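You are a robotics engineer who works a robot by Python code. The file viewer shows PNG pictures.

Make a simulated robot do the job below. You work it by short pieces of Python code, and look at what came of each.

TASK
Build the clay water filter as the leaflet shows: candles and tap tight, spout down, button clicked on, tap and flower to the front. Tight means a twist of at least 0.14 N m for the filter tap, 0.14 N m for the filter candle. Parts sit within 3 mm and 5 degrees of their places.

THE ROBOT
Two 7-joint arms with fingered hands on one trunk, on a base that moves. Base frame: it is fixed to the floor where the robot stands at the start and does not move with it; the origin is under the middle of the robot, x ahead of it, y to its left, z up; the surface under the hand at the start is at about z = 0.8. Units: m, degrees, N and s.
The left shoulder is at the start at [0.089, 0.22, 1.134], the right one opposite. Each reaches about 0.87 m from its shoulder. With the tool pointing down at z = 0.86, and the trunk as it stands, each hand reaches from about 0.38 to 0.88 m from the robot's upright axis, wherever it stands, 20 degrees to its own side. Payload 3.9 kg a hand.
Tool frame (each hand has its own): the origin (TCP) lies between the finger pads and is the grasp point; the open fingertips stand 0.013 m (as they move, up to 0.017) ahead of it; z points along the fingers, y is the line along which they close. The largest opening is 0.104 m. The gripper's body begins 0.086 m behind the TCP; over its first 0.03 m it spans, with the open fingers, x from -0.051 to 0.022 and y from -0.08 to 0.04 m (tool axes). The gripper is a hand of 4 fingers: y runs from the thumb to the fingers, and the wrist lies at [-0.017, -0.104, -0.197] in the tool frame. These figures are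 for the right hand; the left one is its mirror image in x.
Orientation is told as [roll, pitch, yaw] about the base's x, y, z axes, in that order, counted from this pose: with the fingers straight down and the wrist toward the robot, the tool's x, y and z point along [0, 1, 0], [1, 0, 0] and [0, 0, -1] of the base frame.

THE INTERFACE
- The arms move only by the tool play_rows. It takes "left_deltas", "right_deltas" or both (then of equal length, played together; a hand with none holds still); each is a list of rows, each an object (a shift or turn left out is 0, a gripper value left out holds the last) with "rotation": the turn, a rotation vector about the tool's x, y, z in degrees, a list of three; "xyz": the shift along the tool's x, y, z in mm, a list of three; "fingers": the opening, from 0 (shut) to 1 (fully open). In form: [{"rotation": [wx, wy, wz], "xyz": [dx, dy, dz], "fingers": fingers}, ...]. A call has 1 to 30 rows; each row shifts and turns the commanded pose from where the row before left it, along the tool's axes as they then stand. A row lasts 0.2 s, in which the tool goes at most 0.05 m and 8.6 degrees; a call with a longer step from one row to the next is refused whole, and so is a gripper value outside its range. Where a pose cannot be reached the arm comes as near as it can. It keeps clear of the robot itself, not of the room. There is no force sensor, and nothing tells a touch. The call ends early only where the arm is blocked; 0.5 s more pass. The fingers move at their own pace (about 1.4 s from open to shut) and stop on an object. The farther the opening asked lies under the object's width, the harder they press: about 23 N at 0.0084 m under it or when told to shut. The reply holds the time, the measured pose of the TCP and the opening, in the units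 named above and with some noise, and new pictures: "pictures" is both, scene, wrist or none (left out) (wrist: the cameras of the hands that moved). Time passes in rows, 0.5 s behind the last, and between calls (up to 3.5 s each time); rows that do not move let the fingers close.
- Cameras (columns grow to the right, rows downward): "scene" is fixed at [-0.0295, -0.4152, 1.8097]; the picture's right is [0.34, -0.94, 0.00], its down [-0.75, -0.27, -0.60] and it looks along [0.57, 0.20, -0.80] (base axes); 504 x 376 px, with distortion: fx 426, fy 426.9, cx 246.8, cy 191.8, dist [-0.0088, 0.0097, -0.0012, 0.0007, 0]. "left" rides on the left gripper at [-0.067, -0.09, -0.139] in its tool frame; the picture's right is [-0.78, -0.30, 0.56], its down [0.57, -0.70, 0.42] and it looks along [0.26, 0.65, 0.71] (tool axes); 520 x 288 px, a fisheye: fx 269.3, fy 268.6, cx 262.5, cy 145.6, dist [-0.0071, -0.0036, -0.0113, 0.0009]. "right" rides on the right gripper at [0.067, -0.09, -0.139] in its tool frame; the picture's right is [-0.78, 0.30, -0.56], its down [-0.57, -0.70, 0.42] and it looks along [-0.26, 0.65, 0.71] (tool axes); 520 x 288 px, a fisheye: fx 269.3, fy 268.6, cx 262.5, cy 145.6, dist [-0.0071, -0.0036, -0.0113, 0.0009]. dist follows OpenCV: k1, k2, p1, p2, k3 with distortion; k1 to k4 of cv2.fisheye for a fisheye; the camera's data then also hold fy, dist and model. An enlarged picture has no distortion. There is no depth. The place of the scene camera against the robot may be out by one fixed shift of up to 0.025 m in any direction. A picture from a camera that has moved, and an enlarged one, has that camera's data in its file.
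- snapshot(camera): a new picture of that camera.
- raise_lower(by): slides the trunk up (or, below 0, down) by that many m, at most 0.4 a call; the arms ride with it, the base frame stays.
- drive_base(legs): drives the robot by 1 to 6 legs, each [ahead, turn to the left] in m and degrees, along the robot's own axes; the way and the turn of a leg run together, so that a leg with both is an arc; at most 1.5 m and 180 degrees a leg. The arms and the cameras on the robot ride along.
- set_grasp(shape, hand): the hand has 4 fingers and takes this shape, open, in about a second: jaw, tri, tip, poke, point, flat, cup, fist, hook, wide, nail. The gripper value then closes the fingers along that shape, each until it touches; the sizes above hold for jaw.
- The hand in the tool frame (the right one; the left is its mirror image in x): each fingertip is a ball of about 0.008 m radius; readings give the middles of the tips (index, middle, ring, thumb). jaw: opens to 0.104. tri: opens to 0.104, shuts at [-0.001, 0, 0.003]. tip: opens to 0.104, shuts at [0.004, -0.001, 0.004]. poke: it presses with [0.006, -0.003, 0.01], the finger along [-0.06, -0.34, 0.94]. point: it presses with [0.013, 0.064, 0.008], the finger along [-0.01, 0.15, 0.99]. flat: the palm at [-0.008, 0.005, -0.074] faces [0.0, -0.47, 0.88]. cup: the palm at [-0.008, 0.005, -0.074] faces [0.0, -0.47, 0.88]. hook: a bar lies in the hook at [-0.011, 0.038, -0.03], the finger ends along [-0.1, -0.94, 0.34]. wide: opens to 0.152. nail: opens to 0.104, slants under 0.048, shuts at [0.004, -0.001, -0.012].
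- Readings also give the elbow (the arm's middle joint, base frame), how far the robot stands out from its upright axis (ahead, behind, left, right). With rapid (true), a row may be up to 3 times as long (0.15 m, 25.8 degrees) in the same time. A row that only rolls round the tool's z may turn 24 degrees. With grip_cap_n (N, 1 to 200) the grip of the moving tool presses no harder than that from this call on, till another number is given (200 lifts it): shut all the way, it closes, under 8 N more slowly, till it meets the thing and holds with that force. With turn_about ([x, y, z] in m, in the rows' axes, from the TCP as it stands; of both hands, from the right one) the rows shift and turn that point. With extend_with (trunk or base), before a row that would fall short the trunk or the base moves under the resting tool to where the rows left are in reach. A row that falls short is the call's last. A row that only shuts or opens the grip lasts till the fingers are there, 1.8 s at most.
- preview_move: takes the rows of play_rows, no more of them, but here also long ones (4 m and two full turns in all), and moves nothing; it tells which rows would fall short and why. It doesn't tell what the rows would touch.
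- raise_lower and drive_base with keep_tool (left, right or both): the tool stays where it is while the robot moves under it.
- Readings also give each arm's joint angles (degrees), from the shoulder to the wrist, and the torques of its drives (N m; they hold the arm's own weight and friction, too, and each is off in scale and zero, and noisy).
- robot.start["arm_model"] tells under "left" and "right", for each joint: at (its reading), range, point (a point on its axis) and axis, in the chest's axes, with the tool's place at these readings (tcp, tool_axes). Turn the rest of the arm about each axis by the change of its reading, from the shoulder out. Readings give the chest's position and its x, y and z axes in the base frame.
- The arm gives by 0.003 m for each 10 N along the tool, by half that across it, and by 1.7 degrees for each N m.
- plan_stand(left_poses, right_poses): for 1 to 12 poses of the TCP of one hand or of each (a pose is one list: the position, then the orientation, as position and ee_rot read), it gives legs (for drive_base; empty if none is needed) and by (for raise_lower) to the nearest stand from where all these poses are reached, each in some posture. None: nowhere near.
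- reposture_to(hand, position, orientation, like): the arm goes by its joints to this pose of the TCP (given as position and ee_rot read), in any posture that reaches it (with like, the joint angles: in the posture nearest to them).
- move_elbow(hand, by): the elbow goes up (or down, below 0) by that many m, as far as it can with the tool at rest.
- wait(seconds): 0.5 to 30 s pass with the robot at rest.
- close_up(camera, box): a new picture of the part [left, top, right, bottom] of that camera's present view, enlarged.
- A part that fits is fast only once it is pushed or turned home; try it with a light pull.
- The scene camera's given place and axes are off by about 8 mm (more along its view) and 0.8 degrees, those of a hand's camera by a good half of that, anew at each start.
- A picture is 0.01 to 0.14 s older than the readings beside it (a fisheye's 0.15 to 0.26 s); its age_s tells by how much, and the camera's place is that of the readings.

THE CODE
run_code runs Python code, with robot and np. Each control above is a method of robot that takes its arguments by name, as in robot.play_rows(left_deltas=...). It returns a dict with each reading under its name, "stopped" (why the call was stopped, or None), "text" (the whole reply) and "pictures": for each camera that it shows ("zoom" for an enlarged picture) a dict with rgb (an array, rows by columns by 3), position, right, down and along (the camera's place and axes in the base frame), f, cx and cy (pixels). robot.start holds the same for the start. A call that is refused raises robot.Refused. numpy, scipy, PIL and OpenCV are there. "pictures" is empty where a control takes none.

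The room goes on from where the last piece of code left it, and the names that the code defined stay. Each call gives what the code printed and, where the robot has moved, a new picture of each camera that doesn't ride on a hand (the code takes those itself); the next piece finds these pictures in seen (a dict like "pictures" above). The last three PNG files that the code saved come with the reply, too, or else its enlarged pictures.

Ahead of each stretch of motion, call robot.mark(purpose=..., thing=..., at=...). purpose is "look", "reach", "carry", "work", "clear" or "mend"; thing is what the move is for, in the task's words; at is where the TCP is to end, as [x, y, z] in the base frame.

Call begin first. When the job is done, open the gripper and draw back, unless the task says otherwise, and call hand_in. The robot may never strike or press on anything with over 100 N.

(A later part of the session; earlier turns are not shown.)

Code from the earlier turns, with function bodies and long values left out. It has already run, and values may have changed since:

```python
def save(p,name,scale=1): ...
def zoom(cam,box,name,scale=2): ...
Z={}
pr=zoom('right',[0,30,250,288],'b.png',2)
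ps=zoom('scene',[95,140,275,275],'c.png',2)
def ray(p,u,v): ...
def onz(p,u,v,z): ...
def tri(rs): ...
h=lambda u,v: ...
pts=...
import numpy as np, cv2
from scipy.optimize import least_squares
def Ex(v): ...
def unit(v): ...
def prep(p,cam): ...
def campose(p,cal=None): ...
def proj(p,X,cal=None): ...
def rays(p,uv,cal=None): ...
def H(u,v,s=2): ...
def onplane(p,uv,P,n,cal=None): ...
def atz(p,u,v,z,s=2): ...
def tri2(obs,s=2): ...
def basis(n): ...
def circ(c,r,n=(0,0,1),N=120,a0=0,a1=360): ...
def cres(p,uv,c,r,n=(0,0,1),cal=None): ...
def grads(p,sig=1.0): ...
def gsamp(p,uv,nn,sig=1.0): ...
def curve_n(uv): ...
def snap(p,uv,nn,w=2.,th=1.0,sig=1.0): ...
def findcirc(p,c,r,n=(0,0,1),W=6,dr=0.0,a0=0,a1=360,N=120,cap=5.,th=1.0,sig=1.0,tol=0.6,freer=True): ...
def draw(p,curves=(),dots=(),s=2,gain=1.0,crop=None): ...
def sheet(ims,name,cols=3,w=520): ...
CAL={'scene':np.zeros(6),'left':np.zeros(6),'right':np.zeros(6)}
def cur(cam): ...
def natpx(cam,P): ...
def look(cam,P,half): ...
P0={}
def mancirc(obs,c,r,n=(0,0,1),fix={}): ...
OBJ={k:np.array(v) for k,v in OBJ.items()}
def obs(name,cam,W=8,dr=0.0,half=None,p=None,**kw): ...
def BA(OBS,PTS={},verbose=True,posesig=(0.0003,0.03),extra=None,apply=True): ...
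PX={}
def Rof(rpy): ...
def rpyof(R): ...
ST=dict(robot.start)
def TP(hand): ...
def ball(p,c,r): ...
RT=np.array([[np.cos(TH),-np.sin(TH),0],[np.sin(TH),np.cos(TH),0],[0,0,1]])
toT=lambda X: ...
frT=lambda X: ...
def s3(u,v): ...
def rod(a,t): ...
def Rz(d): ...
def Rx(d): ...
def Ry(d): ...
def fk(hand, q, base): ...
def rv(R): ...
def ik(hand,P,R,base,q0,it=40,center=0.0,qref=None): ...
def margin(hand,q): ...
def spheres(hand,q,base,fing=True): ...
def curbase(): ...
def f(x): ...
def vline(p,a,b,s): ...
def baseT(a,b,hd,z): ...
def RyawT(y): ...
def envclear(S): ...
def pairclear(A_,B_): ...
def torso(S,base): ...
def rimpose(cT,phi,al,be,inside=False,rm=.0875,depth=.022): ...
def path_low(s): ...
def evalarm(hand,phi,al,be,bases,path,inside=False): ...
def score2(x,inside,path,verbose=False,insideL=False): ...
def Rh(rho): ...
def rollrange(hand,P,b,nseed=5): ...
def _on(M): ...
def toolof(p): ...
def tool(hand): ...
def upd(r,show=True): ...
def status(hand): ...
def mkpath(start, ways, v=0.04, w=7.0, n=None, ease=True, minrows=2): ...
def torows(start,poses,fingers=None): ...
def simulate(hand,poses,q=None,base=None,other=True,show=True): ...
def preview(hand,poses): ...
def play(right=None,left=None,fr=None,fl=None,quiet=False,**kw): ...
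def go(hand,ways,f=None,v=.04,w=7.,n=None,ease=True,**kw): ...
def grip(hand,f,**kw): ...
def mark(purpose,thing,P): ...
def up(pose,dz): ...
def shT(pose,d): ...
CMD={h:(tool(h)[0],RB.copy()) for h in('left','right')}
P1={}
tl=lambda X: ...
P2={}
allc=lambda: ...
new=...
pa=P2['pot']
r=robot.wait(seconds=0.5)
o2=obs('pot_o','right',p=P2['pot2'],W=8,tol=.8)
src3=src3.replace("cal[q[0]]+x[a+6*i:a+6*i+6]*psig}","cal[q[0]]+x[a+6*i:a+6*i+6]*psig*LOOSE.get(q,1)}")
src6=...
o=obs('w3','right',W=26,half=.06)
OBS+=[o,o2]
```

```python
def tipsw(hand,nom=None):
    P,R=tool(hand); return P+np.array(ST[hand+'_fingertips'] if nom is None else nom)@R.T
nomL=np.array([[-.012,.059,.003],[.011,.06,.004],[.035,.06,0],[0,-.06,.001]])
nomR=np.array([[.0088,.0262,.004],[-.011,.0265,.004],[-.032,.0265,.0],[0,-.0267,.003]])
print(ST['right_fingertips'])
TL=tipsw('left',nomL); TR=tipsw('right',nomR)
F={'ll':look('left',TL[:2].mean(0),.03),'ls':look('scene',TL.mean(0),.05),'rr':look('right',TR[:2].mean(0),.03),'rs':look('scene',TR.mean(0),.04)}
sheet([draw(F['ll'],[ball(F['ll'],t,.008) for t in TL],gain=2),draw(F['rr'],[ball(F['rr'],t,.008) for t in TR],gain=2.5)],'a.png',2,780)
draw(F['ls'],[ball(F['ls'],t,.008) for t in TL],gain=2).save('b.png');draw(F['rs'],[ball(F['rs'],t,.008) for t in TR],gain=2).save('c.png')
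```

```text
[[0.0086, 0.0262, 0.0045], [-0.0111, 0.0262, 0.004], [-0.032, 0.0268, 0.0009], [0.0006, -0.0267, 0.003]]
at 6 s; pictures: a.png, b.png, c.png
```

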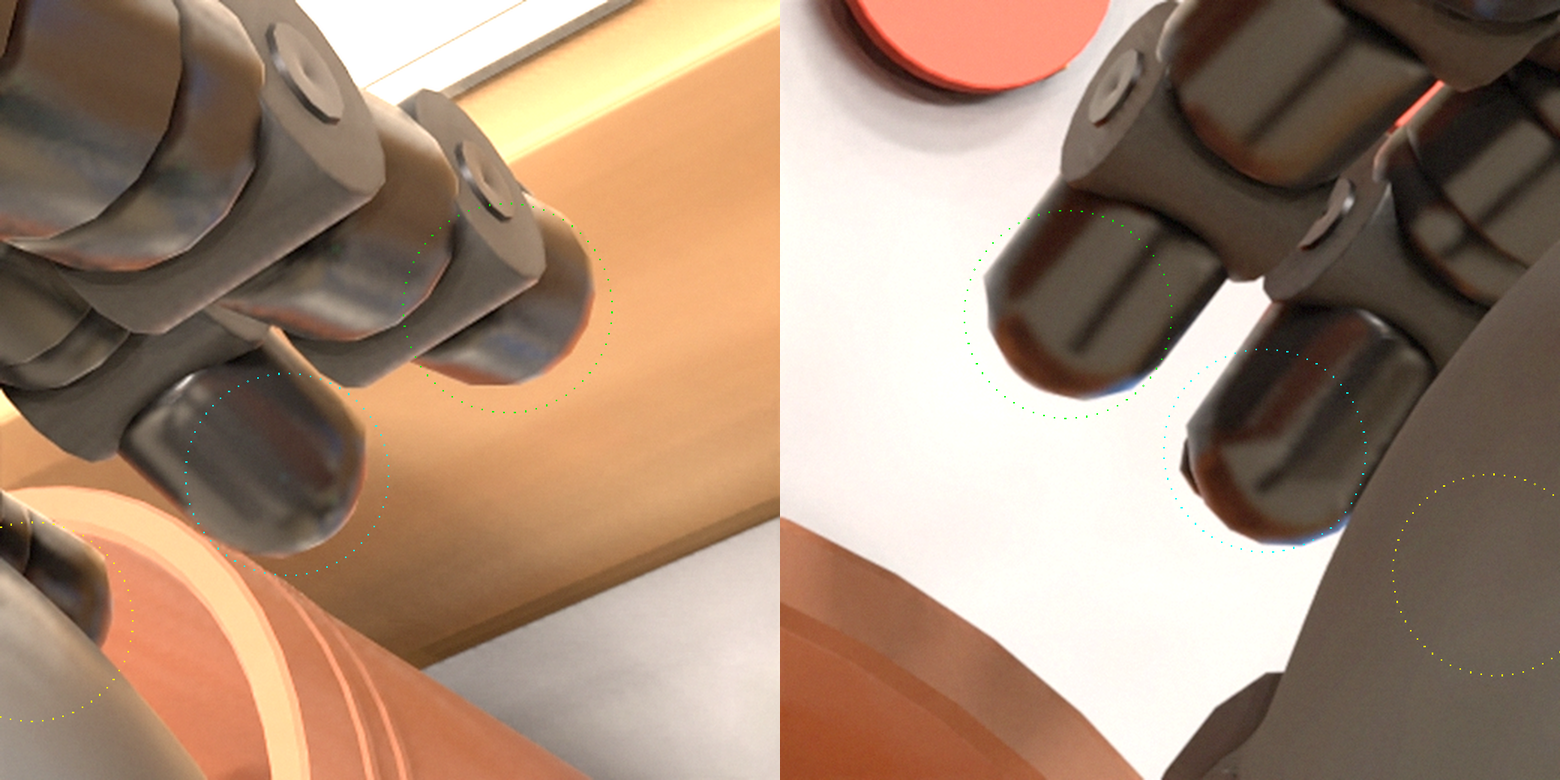

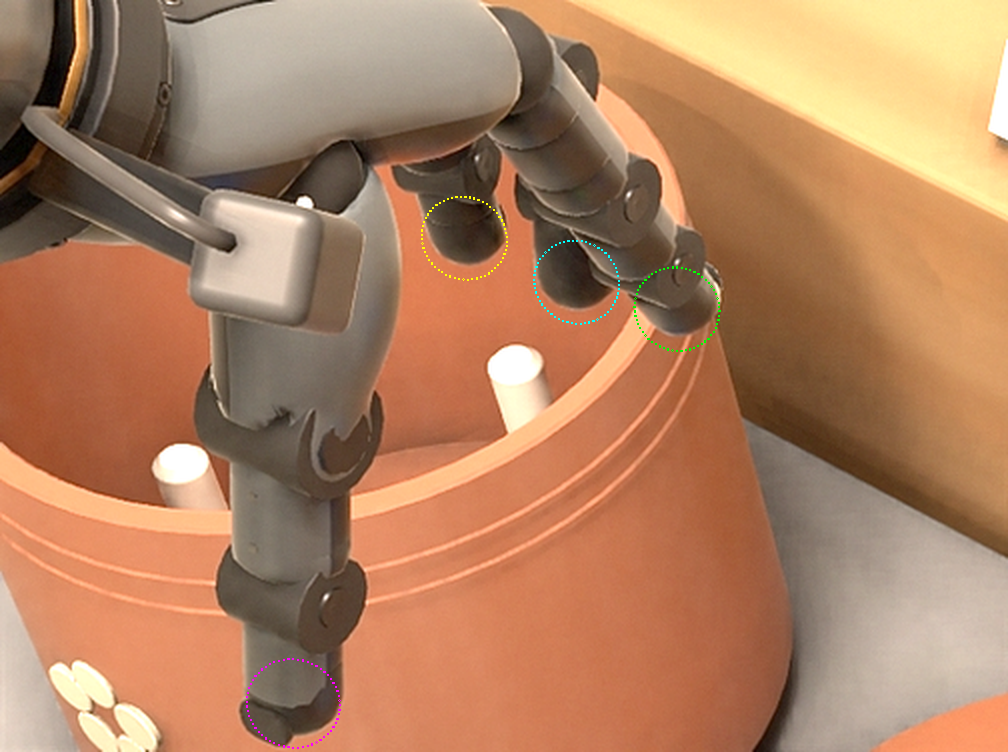

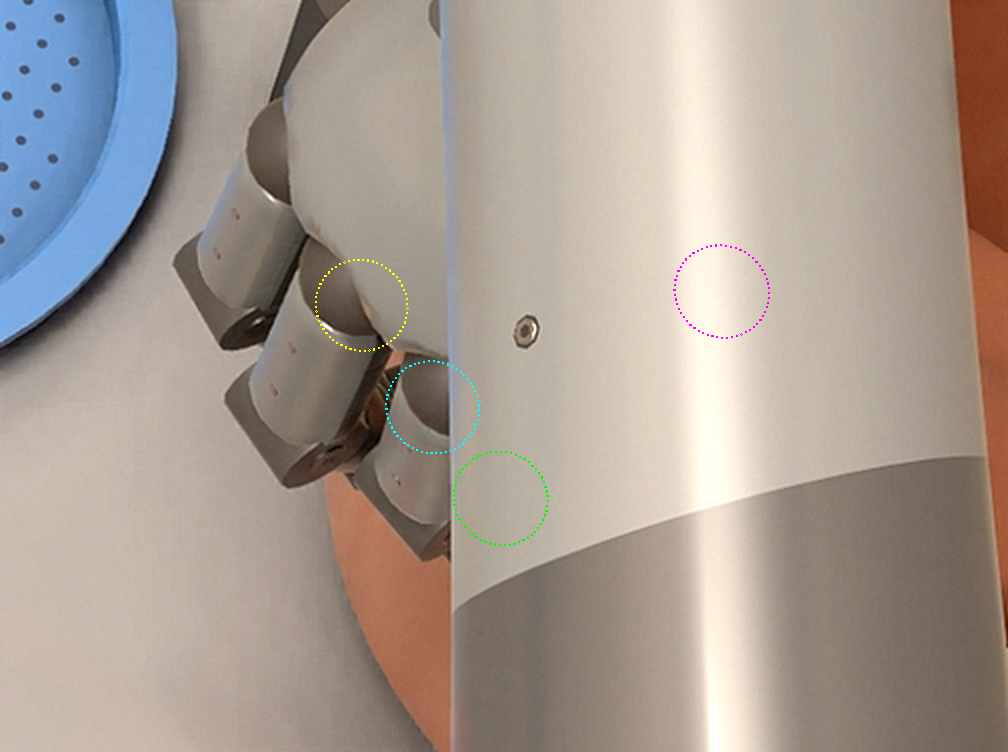

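```python
off=np.array([0,0.0003,-.0008])
def tw(p,nom): P,R=toolof(p); return P+(nom+off)@R.T
TIP=[(F['ll'],tw(F['ll'],nomL)[:2],[(671,391),(364,617)]),(F['rr'],tw(F['rr'],nomR)[:2],[(397,411),(667,604)]),
     (F['ls'],tw(F['ll'],nomL)[:3],[(679,296),(574,271),(463,226)]),(P1['hand_s'],tw(P1['hand_r'],nomR)[:3],[(320,459),(387,388),(455,298)])]
def extra(cal,O,X):
    r=[]
    for p,W_,uv in TIP:
        D=((W_-p['p0'])@p['R0'][:,2])[:,None]
        r.append(((proj(p,W_,cal)-np.array([H(*q) for q in uv]))*D/p['f']/.001).ravel())
    w=[O[k][2] for k in('w1','w2','w3') if k in O]; r.append(np.diff(w)/.0002)
    return np.concatenate(r)
BA(OBS,extra=extra); print(extra(CAL,OBJ,PX))
cT=toT(OBJ['pot_o'][:3]); print(cT)
x,e=mancirc([(P2['pot2'],[(540,827),(293,570),(625,195)])],OBJ['pot_o'][:3],.084,fix={0:OBJ['pot_o'][0],1:OBJ['pot_o'][1],2:OBJ['pot_o'][2]-.002}); print('inner',x,e)
G=rimpose(cT,152,19,0,True,rm=OBJ['pot_o'][3]-.0043,depth=.047)
```

```text
scene [-5.5 -3.1 16.2] [ 0.39  0.29 -0.31] +- [1.4 0.9 0.9] [0.05 0.07 0.07]
left [0.  0.4 0.7] [-0.16  0.07 -0.47] +- [0.7 0.6 1. ] [0.09 0.08 0.07]
right [3.  2.6 2.3] [-0.29 -0.06  0.06] +- [0.5 0.5 0.7] [0.06 0.06 0.07]
gasket [0.4904 0.0644 0.8258 0.015 ] [0.8 0.7 1.2 0. ]
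lid [0.6921 0.1019 0.8256 0.0919] [1.  0.6 1.2 0.2]
pot_o [ 0.5077 -0.5491  0.9529  0.0919] [0.4 0.4 1.  0.2]
stand_o [ 0.6102 -0.1208  0.8877  0.0887] [0.6 0.4 1.1 0.1]
strainer [ 0.5552 -0.3202  0.8289  0.0909] [0.4 0.3 1.1 0.1]
up_o [0.7195 0.3047 0.965  0.0916] [1.4 1.1 1.2 0.2]
w1 [ 0.3905 -0.2684  0.8254  0.0219] [0.3 0.4 1.1 0.1]
w2 [ 0.3723 -0.3331  0.8253  0.0219] [0.3 0.4 1.1 0.1]
w3 [ 0.3539 -0.4128  0.8253  0.0219] [0.3 0.4 1.1 0. ]
worst [(0.54, 'up_o', 'right', 0), (0.5, 'up_o', 'scene', 0), (0.41, 'stand_o', 'scene', 0), (0.41, 'stand_o', 'right', 1), (0.41, 'pot_o', 'scene', 0), (0.4, 'pot_o', 'right', 3)]
pose corr [0.2 0.7 0.1 1.7 0.5]
[-0.7336 -0.1258 -0.0502 -0.2673  0.5102 -0.3242  0.1171 -0.9245 -0.4534  0.6076  0.4501  0.2173  0.1641  0.391  -0.3975  0.4115 -0.4833  0.3772 -0.0381
  0.5897 -0.0943 -0.0839]
[ 0.6276 -0.4067  0.9529]
inner [ 0.5077 -0.5491  0.9509  0.0836] 0.93
at 6 s; pictures: none, as the robot has not moved
```

```python
mark('reach','lower pot',G[0])
go('right',[up(G,.05),G],v=.025,settle=0)
grip('right',0.0)
P3={}
P3['pot']=look('right',OBJ['pot_o'][:3],.14); draw(P3['pot'],[circ(OBJ['pot_o'][:3],OBJ['pot_o'][3])],gain=1.6).save('a.png')
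P3['s']=look('scene',OBJ['pot_o'][:3],.15); draw(P3['s'],[circ(OBJ['pot_o'][:3],OBJ['pot_o'][3])],gain=1.4).save('b.png')
```

```text
right t 7.4 T [ 0.5493 -0.3676  0.9047] err(mm,T) [-1.  -2.  -1.2] rot(T) [ 0.3   0.08 -0.  ] open 0.0362 
   q [19.2, 94.4, -19.1, 101.5, 110.5, -97.8, -121.3] tau [9.3, 12.8, 8.23, -2.29, -0.5, -0.44, 0.0] elbow [ 0.25 -0.46  1.15] chest 1.122
right t 9.7 T [ 0.5499 -0.3666  0.905 ] err(mm,T) [-0.4 -1.  -0.9] rot(T) [0.39 0.6  0.11] open 0.0035 
   q [19.8, 93.8, -19.4, 101.0, 110.3, -98.7, -121.3] tau [11.84, 15.52, 10.84, -2.7, -1.83, 0.23, 0.08] elbow [ 0.25 -0.46  1.15] chest 1.122
   tips [[0.0081, 0.0085, 0.0039], [-0.0105, 0.0101, 0.0041], [-0.0306, 0.0035, -0.0004], [0.0001, -0.0089, 0.0017]]
at 10 s; pictures: scene, a.png, b.png
```

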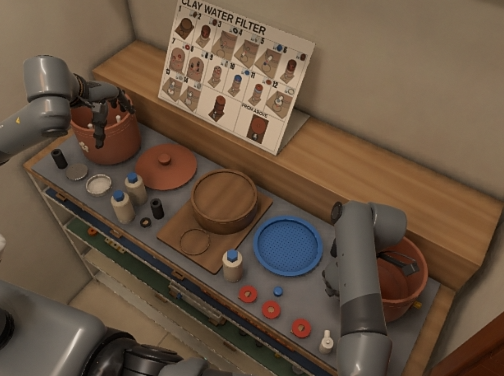

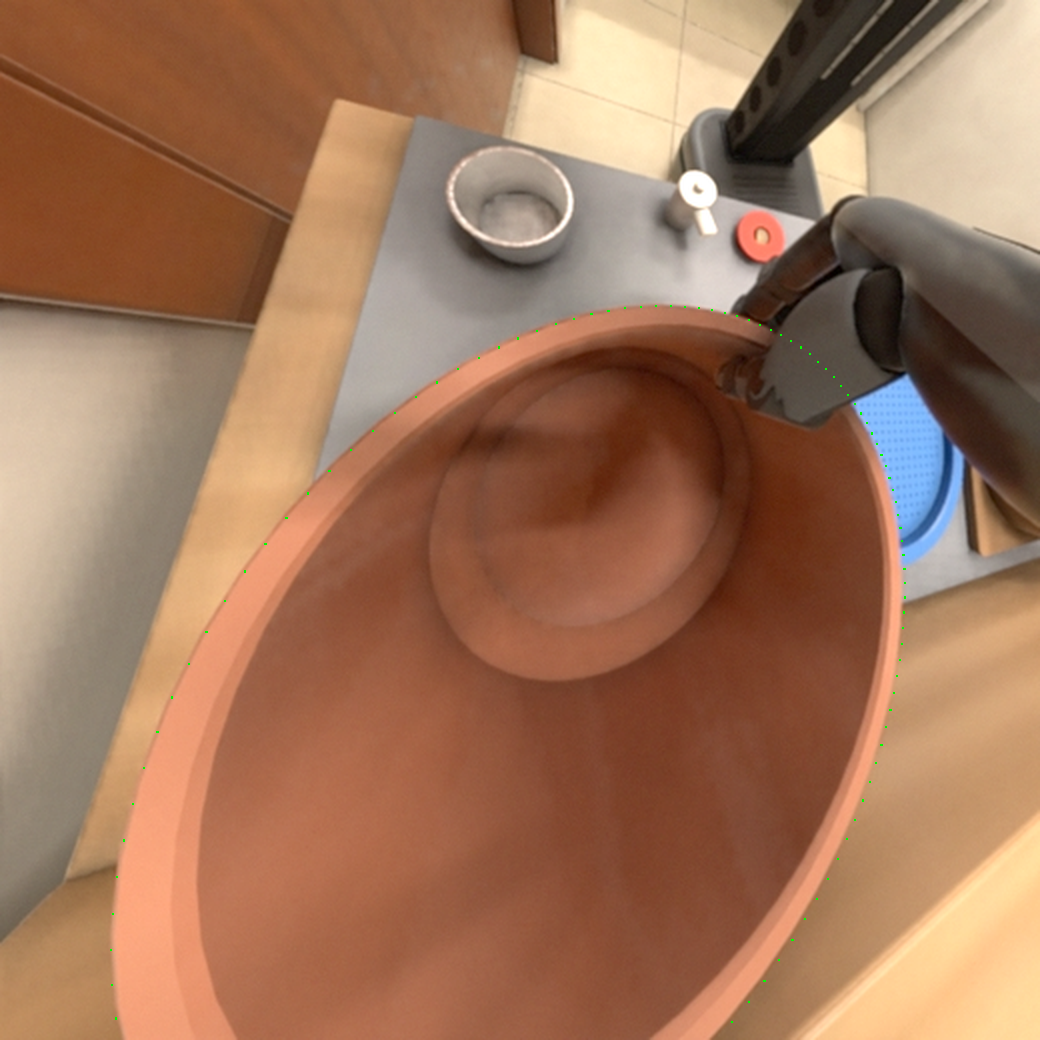

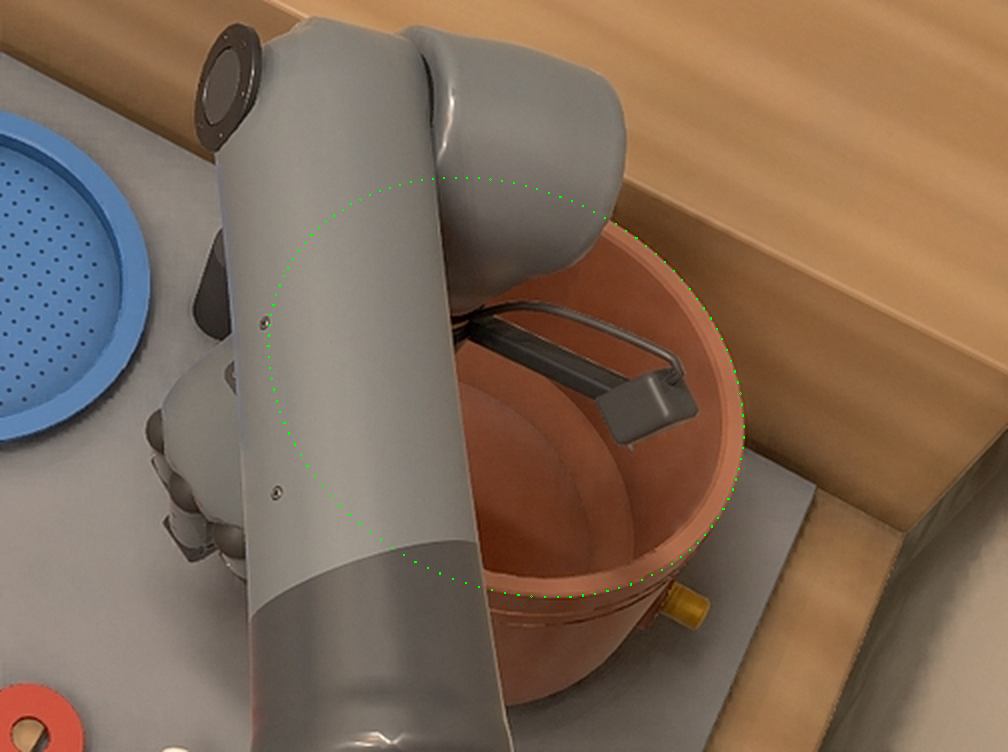

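```python
src7=r'''
def fit5(obsl,c,n,r,freer=False,prior=None):
    e1,e2=basis(n)
    def un(x): return c+x[:3]/1000, unit(n+(x[3]*e1+x[4]*e2)*.01), r+(x[5]/1000 if freer else 0)
    def f(x):
        cc,nn,rr=un(x); return np.concatenate([cres(p,uv,cc,rr,nn) for p,uv in obsl]+[x/(100 if prior is None else prior)])
    s=least_squares(f,np.zeros(6),loss='cauchy',f_scale=.5); cc,nn,rr=un(s.x)
    return cc,nn,rr,float(np.median(np.abs(s.fun[:-6])))
def track5(ps_,c,n,r,ws=(10,6,4,2.5,1.5),N=160,th=1.2,freer=False,prior=None):
    c=np.array(c,float);n=unit(n)
    for w in ws:
        ol=[]
        for p in ps_:
            X=circ(c,r,n,N); o,R=campose(p); X=X[(X-o)@R[:,2]>.02]
            uv=proj(p,X); q=snap(p,uv,curve_n(uv),w,th)
            if len(q)>3: ol.append((p,q))
        c,n,r,e=fit5(ol,c,n,r,freer,prior)
    return c,n,r,e,ol
def tilt(n): n=toT(n); return np.round(np.degrees([np.arctan2(n[0],n[2]),np.arctan2(n[1],n[2])]),2)
'''
open('vis4.py','w').write(src7); exec(src7)
RP=OBJ['pot_o'][3]
c,n,r_,e,ol=track5([P3['pot'],P3['s']],OBJ['pot_o'][:3],[0,0,1],RP,ws=(4,2.5,1.5)); print(toT(c),tilt(n),e)
P,R=tool('right'); inh0=((c-P)@R,n@R); print(inh0)
mark('carry','lower pot',frT([.621,.035,.97]))
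go('right',[up(CMD['right'],.025)],v=.008)
print(ST['right_fingertips'])
P,R=tool('right'); c0=P+R@inh0[0]; n0=R@inh0[1]
P3['pot']=look('right',c0,.14); P3['s']=look('scene',c0,.15)
draw(P3['pot'],[circ(c0,RP,n0)],gain=1.6).save('a.png');draw(P3['s'],[circ(c0,RP,n0)],gain=1.4).save('b.png')
```

```text
[ 0.6273 -0.4062  0.9523] [-0.08  0.95] 0.23449889845954625
(array([-0.0012, -0.0975, -0.0176]), array([-0.0151, -0.3052, -0.9522]))
right t 11.8 T [ 0.5513 -0.3679  0.9304] err(mm,T) [ 1.  -2.3 -0.5] rot(T) [-0.09  0.3   0.09] open 0.0047 
   q [20.8, 95.7, -17.6, 101.2, 112.2, -100.8, -120.5] tau [13.93, 18.48, 13.93, -1.45, -1.97, -0.22, 0.14] elbow [ 0.25 -0.46  1.16] chest 1.1229
[[0.0076, 0.0111, 0.0041], [-0.0105, 0.0101, 0.0041], [-0.0304, 0.0023, -0.0005], [0.001, -0.0102, 0.0017]]
at 12 s; pictures: scene, a.png, b.png
```

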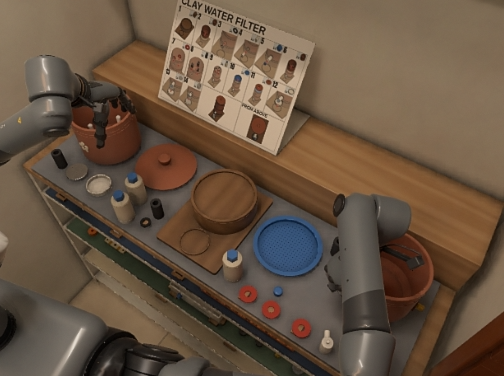

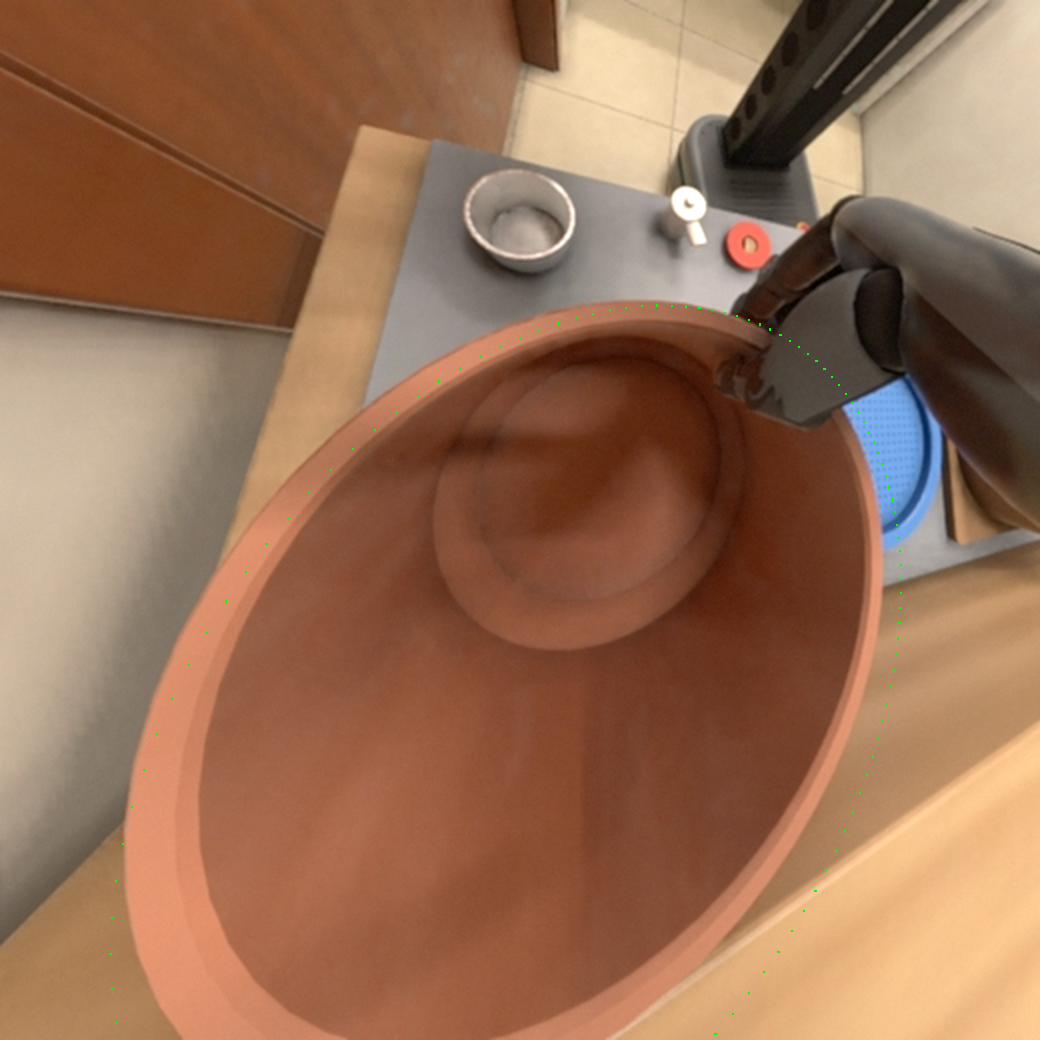

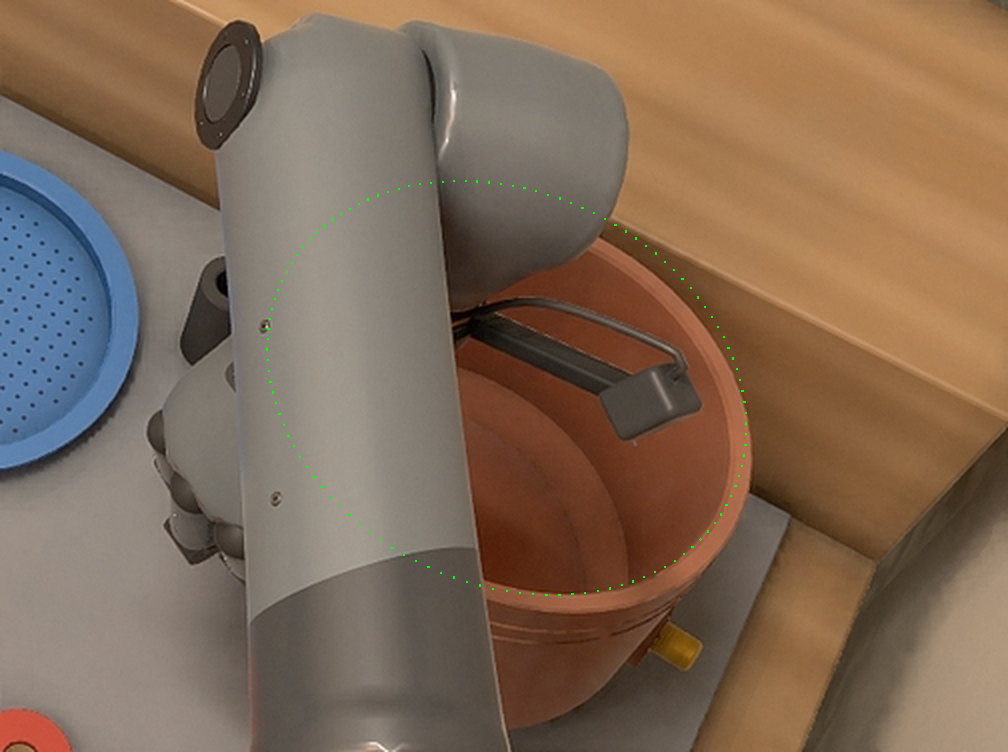

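```python
Hs=lambda L:np.array([H(*q) for q in L])
c,n,r_,e=fit5([(P3['pot'],Hs([(640,301),(400,388),(250,525),(125,860),(175,1030),(800,845),(883,575),(870,470)])),(P3['s'],Hs([(751,460),(570,611),(620,252),(700,567)]))],c0,n0,RP)
c,n,r_,e,ol=track5([P3['pot'],P3['s']],c,n,RP,ws=(3,2,1.5)); print(toT(c),tilt(n),e)
inh1=((c-P)@R,n@R); print(inh1)
e1=circ(c-n*.135,.08,n); print('foot z range',e1[:,2].min(),e1[:,2].max())
sheet([draw(p,[circ(c,RP,n)],gain=1.4) for p in (P3['pot'],P3['s'])],'a.png',2,750)
```

```text
[ 0.6269 -0.4141  0.9725] [ 2.69 -1.03] 0.3186973593119052
(array([ 0.0055, -0.0973, -0.0113]), array([-0.0023, -0.3688, -0.9295]))
foot z range 0.8336276430166447 0.8416647482488833
at 12 s; pictures: a.png
```

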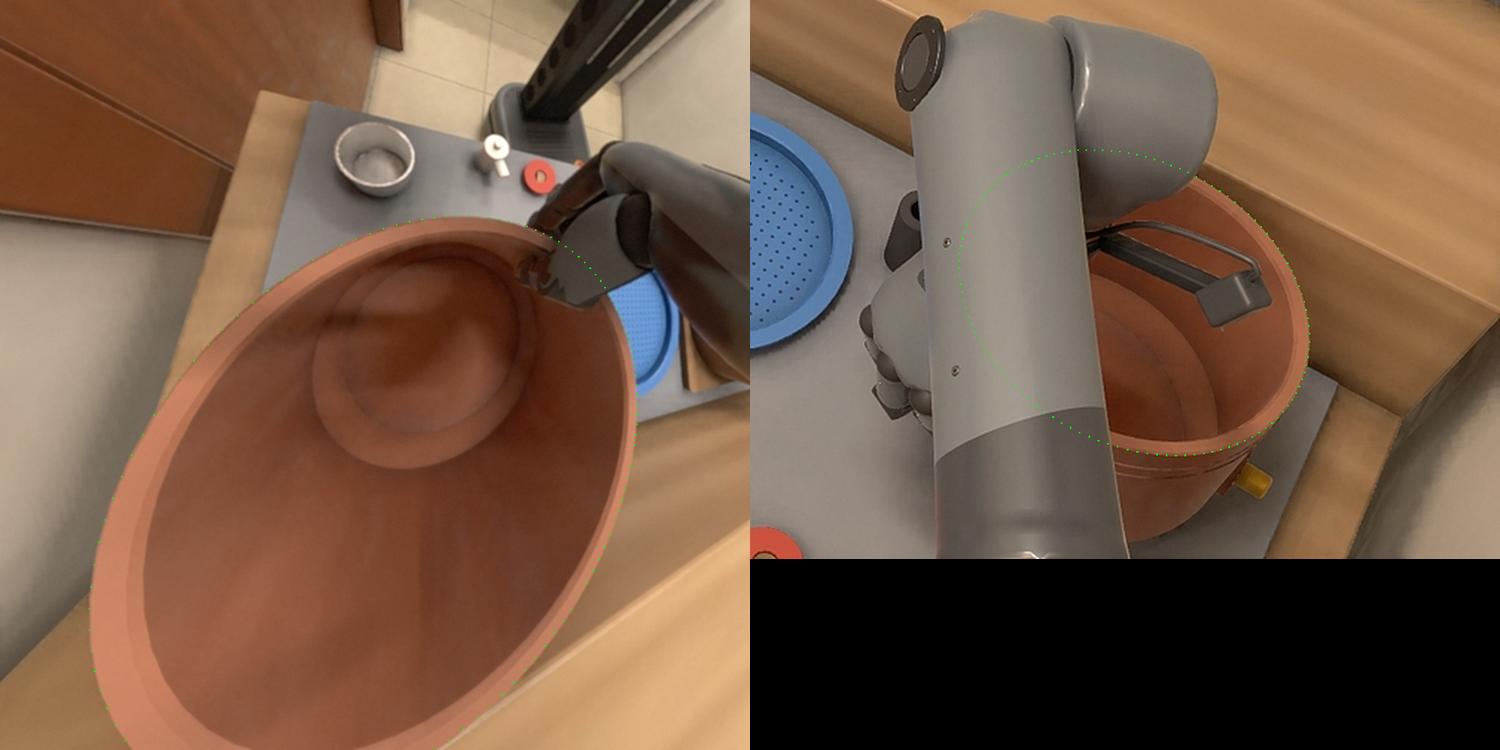

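```python
print('mat corner',*[ (toT(X),e) for X,e in [tri2([(P2['cup'],379,328),(P3['pot'],433,140),(pr,753,866)]),tri2([(P3['s'],790,517),(P2['pot2'],181,729)])]])
pz=look('scene',c+frT([0,-.105,0])-n*.09,.03); draw(pz,gain=1.5).save('a.png')
print('stand floor',mancirc([(P0['s_stand'],[(275,320),(540,118),(380,160)]),(P0['l_stand'],[(672,515),(375,338),(560,381)]),(P0['r_stand'],[(361,490),(680,268),(480,321)])],[.61,-.12,.882],.081,fix={0:OBJ['stand_o'][0],1:OBJ['stand_o'][1]}))
print('stand in',mancirc([(P0['s_stand'],[(268,320),(540,108),(540,529)]),(P0['l_stand'],[(30,550),(687,515),(375,329),(345,746)]),(P0['r_stand'],[(349,490),(997,495),(680,262),(680,732)])],[.6,-.118,.88],.08))
print('ring',mancirc([(ps,[(472,565),(646,565),(560,490),(556,638)]),(P0['r_stand'],[(432,805),(265,690),(160,1001)]),(P0['l_stand'],[(366,925),(763,990),(520,824)])],[.478,-.085,.82],.04))
a_=tri2(pts['plateFL'])[0];b_=tri2(pts['plateFR'])[0]; print(toT(a_),toT(b_),toT(OBJ['stand_o'][:3]))
```

```text
mat corner (array([ 0.4158, -0.5443,  0.8187]), [1.7, 1.8, 0.3]) (array([ 0.7432, -0.5453,  0.8151]), [0.3, 0.3])
stand floor (array([ 0.6102, -0.1208,  0.8811,  0.0807]), np.float64(0.79))
stand in (array([ 0.6092, -0.1209,  0.8875,  0.0812]), np.float64(1.37))
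ring (array([ 0.4797, -0.0875,  0.8294,  0.0408]), np.float64(0.3))
[0.4425 0.1291 0.8256] [ 0.4431 -0.0642  0.8231] [0.6212 0.0337 0.8877]
at 12 s; pictures: a.png
```

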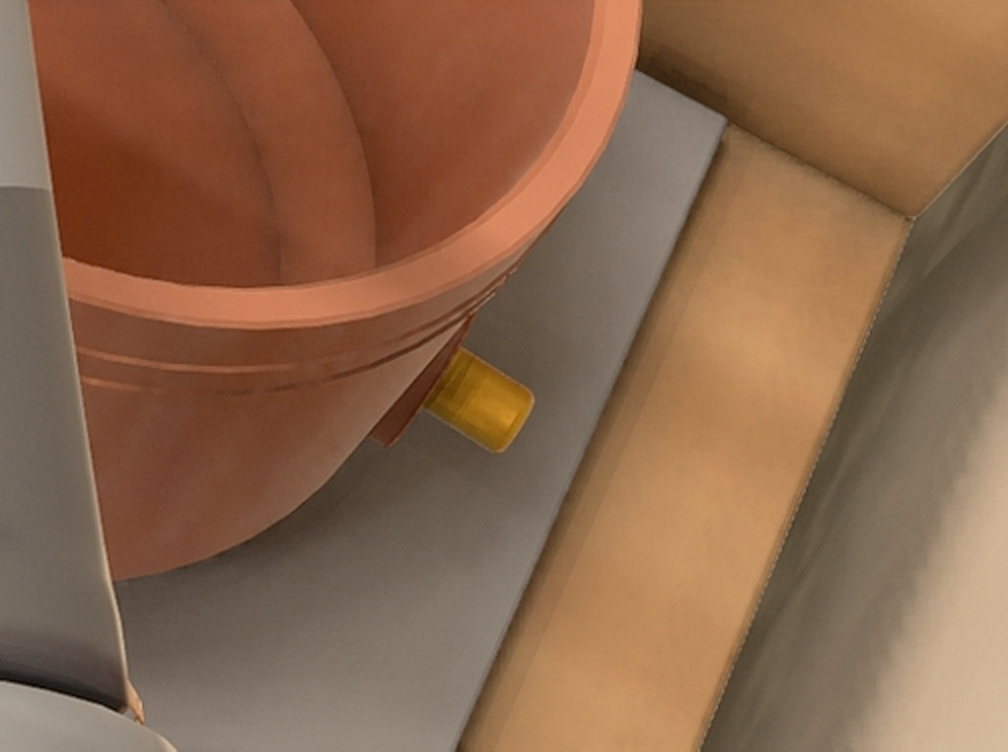

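```python
def studfit(items,c,n,az0):
    e1=unit(RT[:,0]-n*(RT[:,0]@n)); e2=np.cross(n,e1)
    def f(x):
        u=e1*np.cos(np.radians(x[0]))+e2*np.sin(np.radians(x[0])); o=c-n*x[1]
        return np.concatenate([proj(p,o+u*x[2+k])-H(*q) for p,k,q in items])
    s=least_squares(f,[az0,.093,.096,.111],x_scale=[1,.001,.001,.001]); print('stud',s.x,s.fun)
    return e1*np.cos(np.radians(s.x[0]))+e2*np.sin(np.radians(s.x[0])),s.x
u,x=studfit([(pz,0,(443,378)),(pz,1,(516,420))],c,n,-93)
_,x0=studfit([(Z['s'],0,(651,334)),(Z['s'],1,(722,372))],OBJ['pot_o'][:3],np.array([0,0,1.]),-90)
def frame(n,u): u=unit(u-n*(u@n)); return np.array([u,np.cross(n,u),n]).T
P,R=tool('right'); IH=((c-P)@R,R.T@frame(n,u))
def handfor(IH,c,Ro): R=Ro@IH[1].T; return c-R@IH[0],R
sT=toT(OBJ['stand_o'][:3])
def potpose(a,b,z,az): return handfor(IH,frT([a,b,z]),RT@Rz(az))
ways=[potpose(.625,-.39,1.03,x[0]-8),potpose(.622,-.2,1.056,-135),potpose(sT[0],sT[1],1.046,-180)]
pth=mkpath(CMD['right'],ways,v=.03,w=5.5); simulate('right',pth); preview('right',pth);
```

```text
stud [-90.2608   0.0993   0.0975   0.1121] [ 0. -0.  0. -0.]
stud [-88.6502   0.0921   0.0975   0.1117] [ 0. -0.  0.  0.]
sim right rows 20 ikerr 0.0000 margin 12 env 0.075 torso 0.157 other 0.105 [ 89.  36. -65.  66.  90. -84.   0.]
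preview: every row is in reach
right
at 12 s; pictures: scene
```

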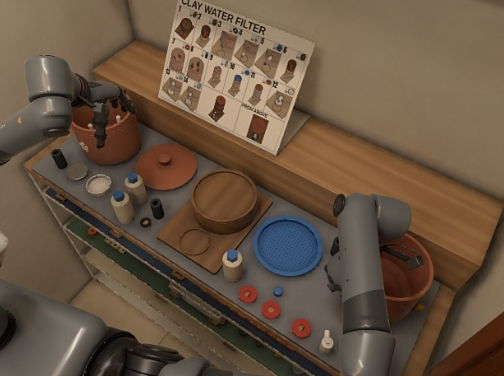

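```python
mark('carry','lower pot',potpose(sT[0],sT[1],1.0195,-180)[0])
play(right=pth)
P,R=tool('right'); c0=P+R@IH[0]; n0=R@IH[1][:,2]
P4={'r':look('right',c0,.14),'s':look('scene',c0-[0,0,.06],.15),'l':look('left',c0-[0,0,.06],.17)}
for k,nm in zip('rsl','abc'): draw(P4[k],[circ(c0,RP,n0),circ(OBJ['stand_o'][:3],OBJ['stand_o'][3]),c0+R@IH[1]@[.112,0,-.095]],gain=1.3).save(nm+'.png')
```

```text
right t 17.1 T [0.6673 0.107  1.0008] err(mm,T) [ 1.1 -0.5  1.2] rot(T) [ 0.29 -0.28 -0.03] open 0.0046 
   q [81.3, 30.8, -50.5, 65.3, 77.2, -91.2, -1.1] tau [26.16, 6.99, 10.52, 2.69, -1.26, -0.52, 0.16] elbow [ 0.43 -0.17  1.13] chest 1.1232
at 17 s; pictures: scene, a.png, b.png, c.png
```

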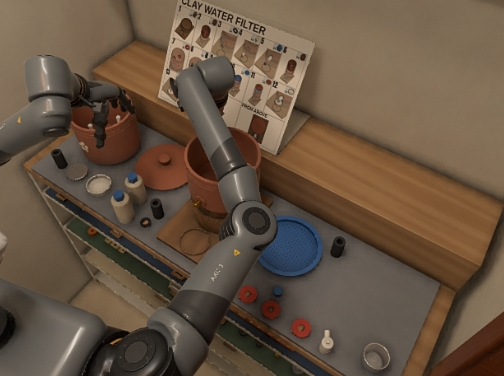

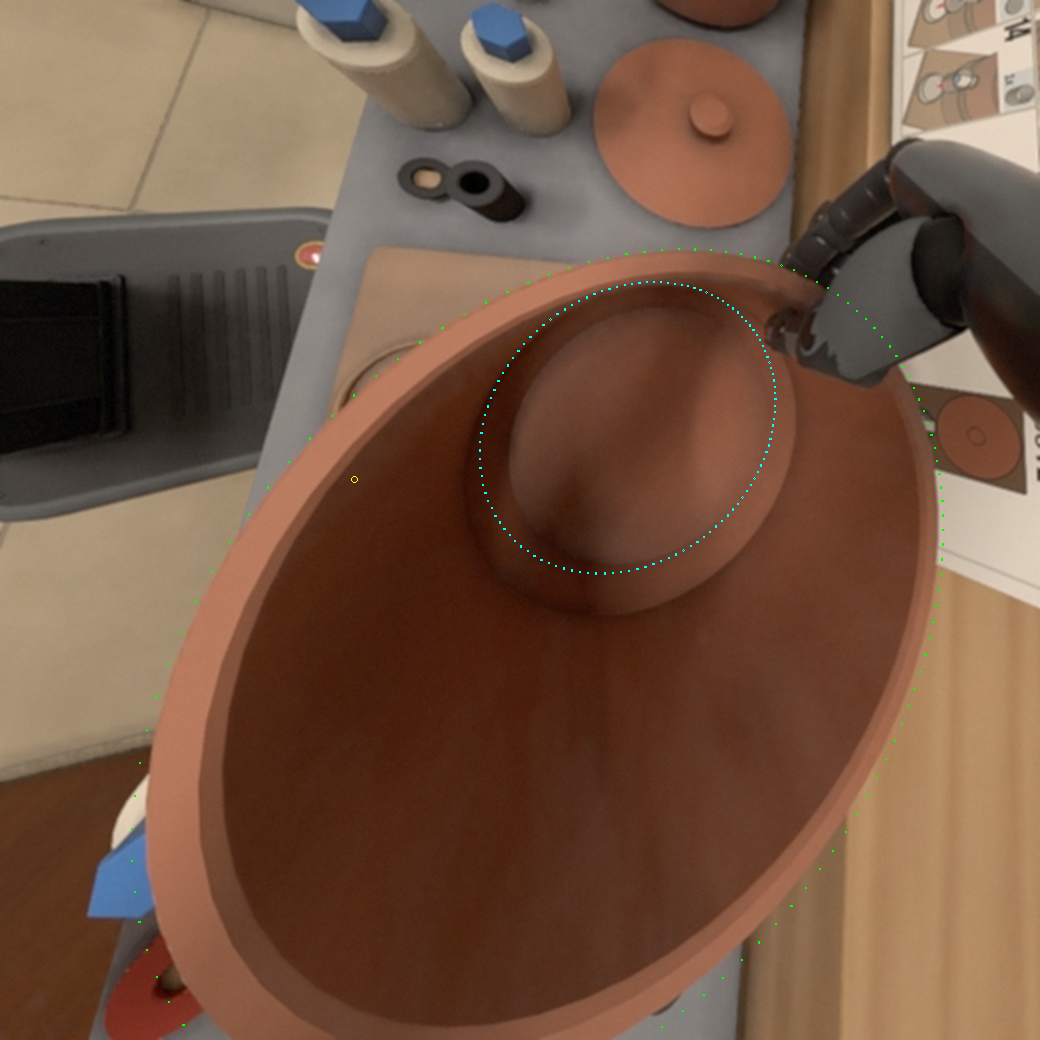

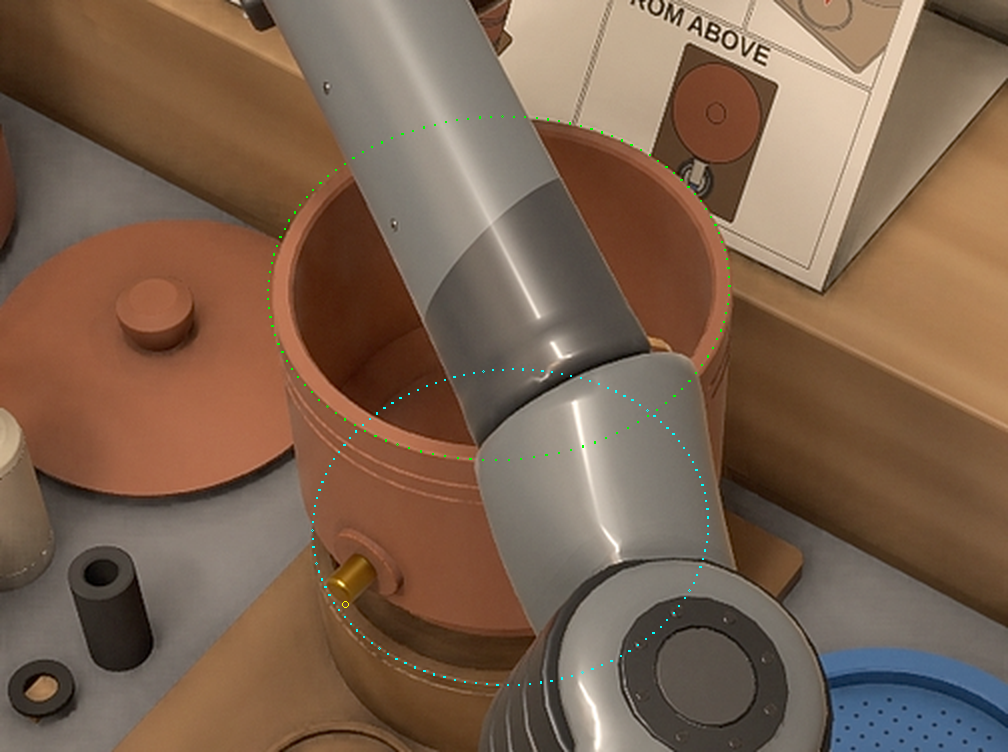

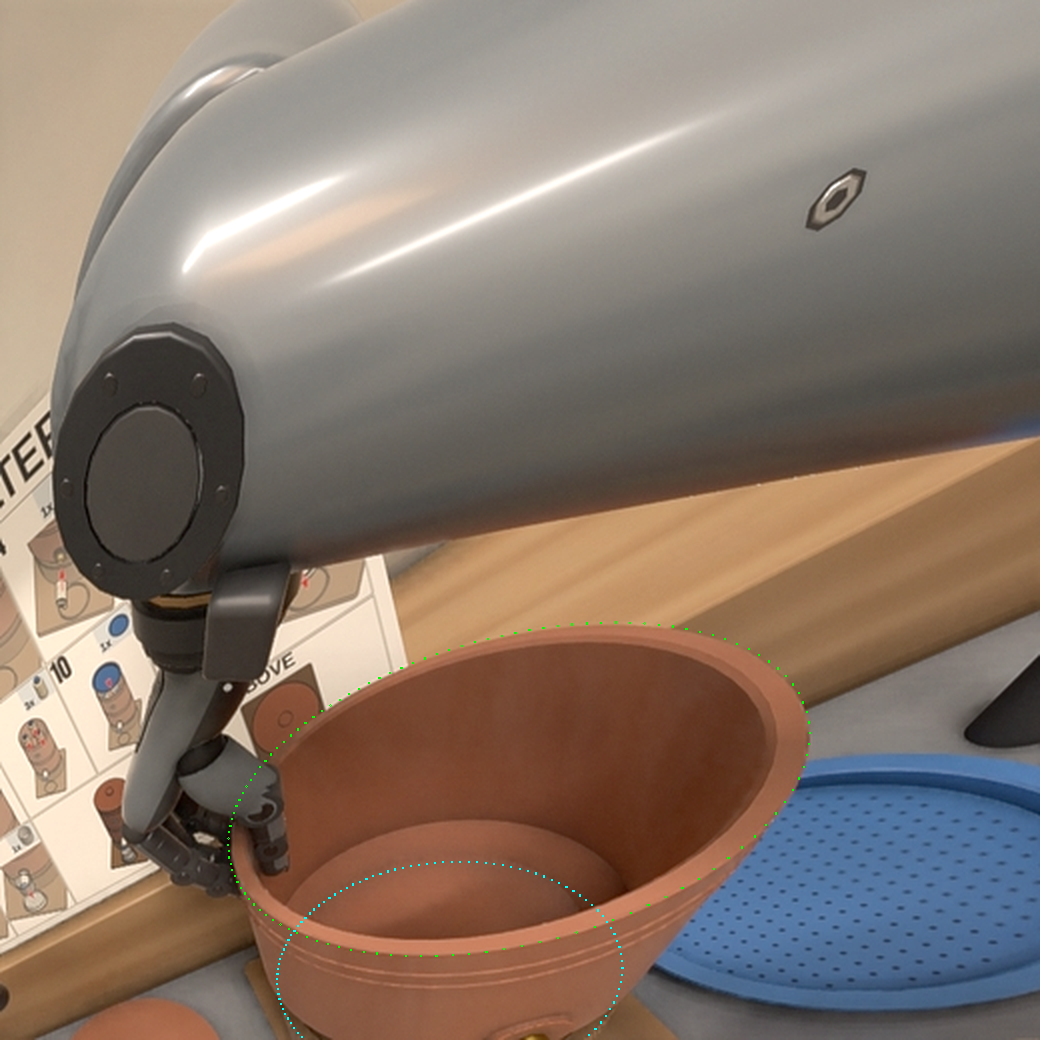

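```python
c,n,r_,e,ol=track5([P4['r'],P4['s'],P4['l']],c0,n0,RP,ws=(6,4,2.5,1.5)); print(toT(c),tilt(n),e)
sp=c+frT([-.105,0,-.093])
P4['ls']=look('left',sp,.035);P4['ss']=look('scene',sp,.03)
P4['rl']=look('right',frT([.49,.21,.86]),.10)
sheet([draw(P4['ls'],gain=1.4)],'a.png',1,1040);draw(P4['ss'],gain=1.5).save('b.png')
new=[obs('lid','right',W=6),obs('gasket','right',W=8,half=.04)]
sheet([draw(o['p'],dots=[o['uv']],s=1.5) for o in new]+[draw(P4[k],[circ(c,RP,n)]) for k in 'rsl'],'c.png',3,500)
```

```text
[0.6225 0.0321 1.0458] [-0.29 -0.94] 0.27973095441166423
lid right [0.6906 0.1028 0.8256] 0.0919 120 0.18 f 707.2
gasket right [0.489  0.0658 0.8258] 0.0148 77 0.27 f 1060.4
at 17 s; pictures: a.png, b.png, c.png
```

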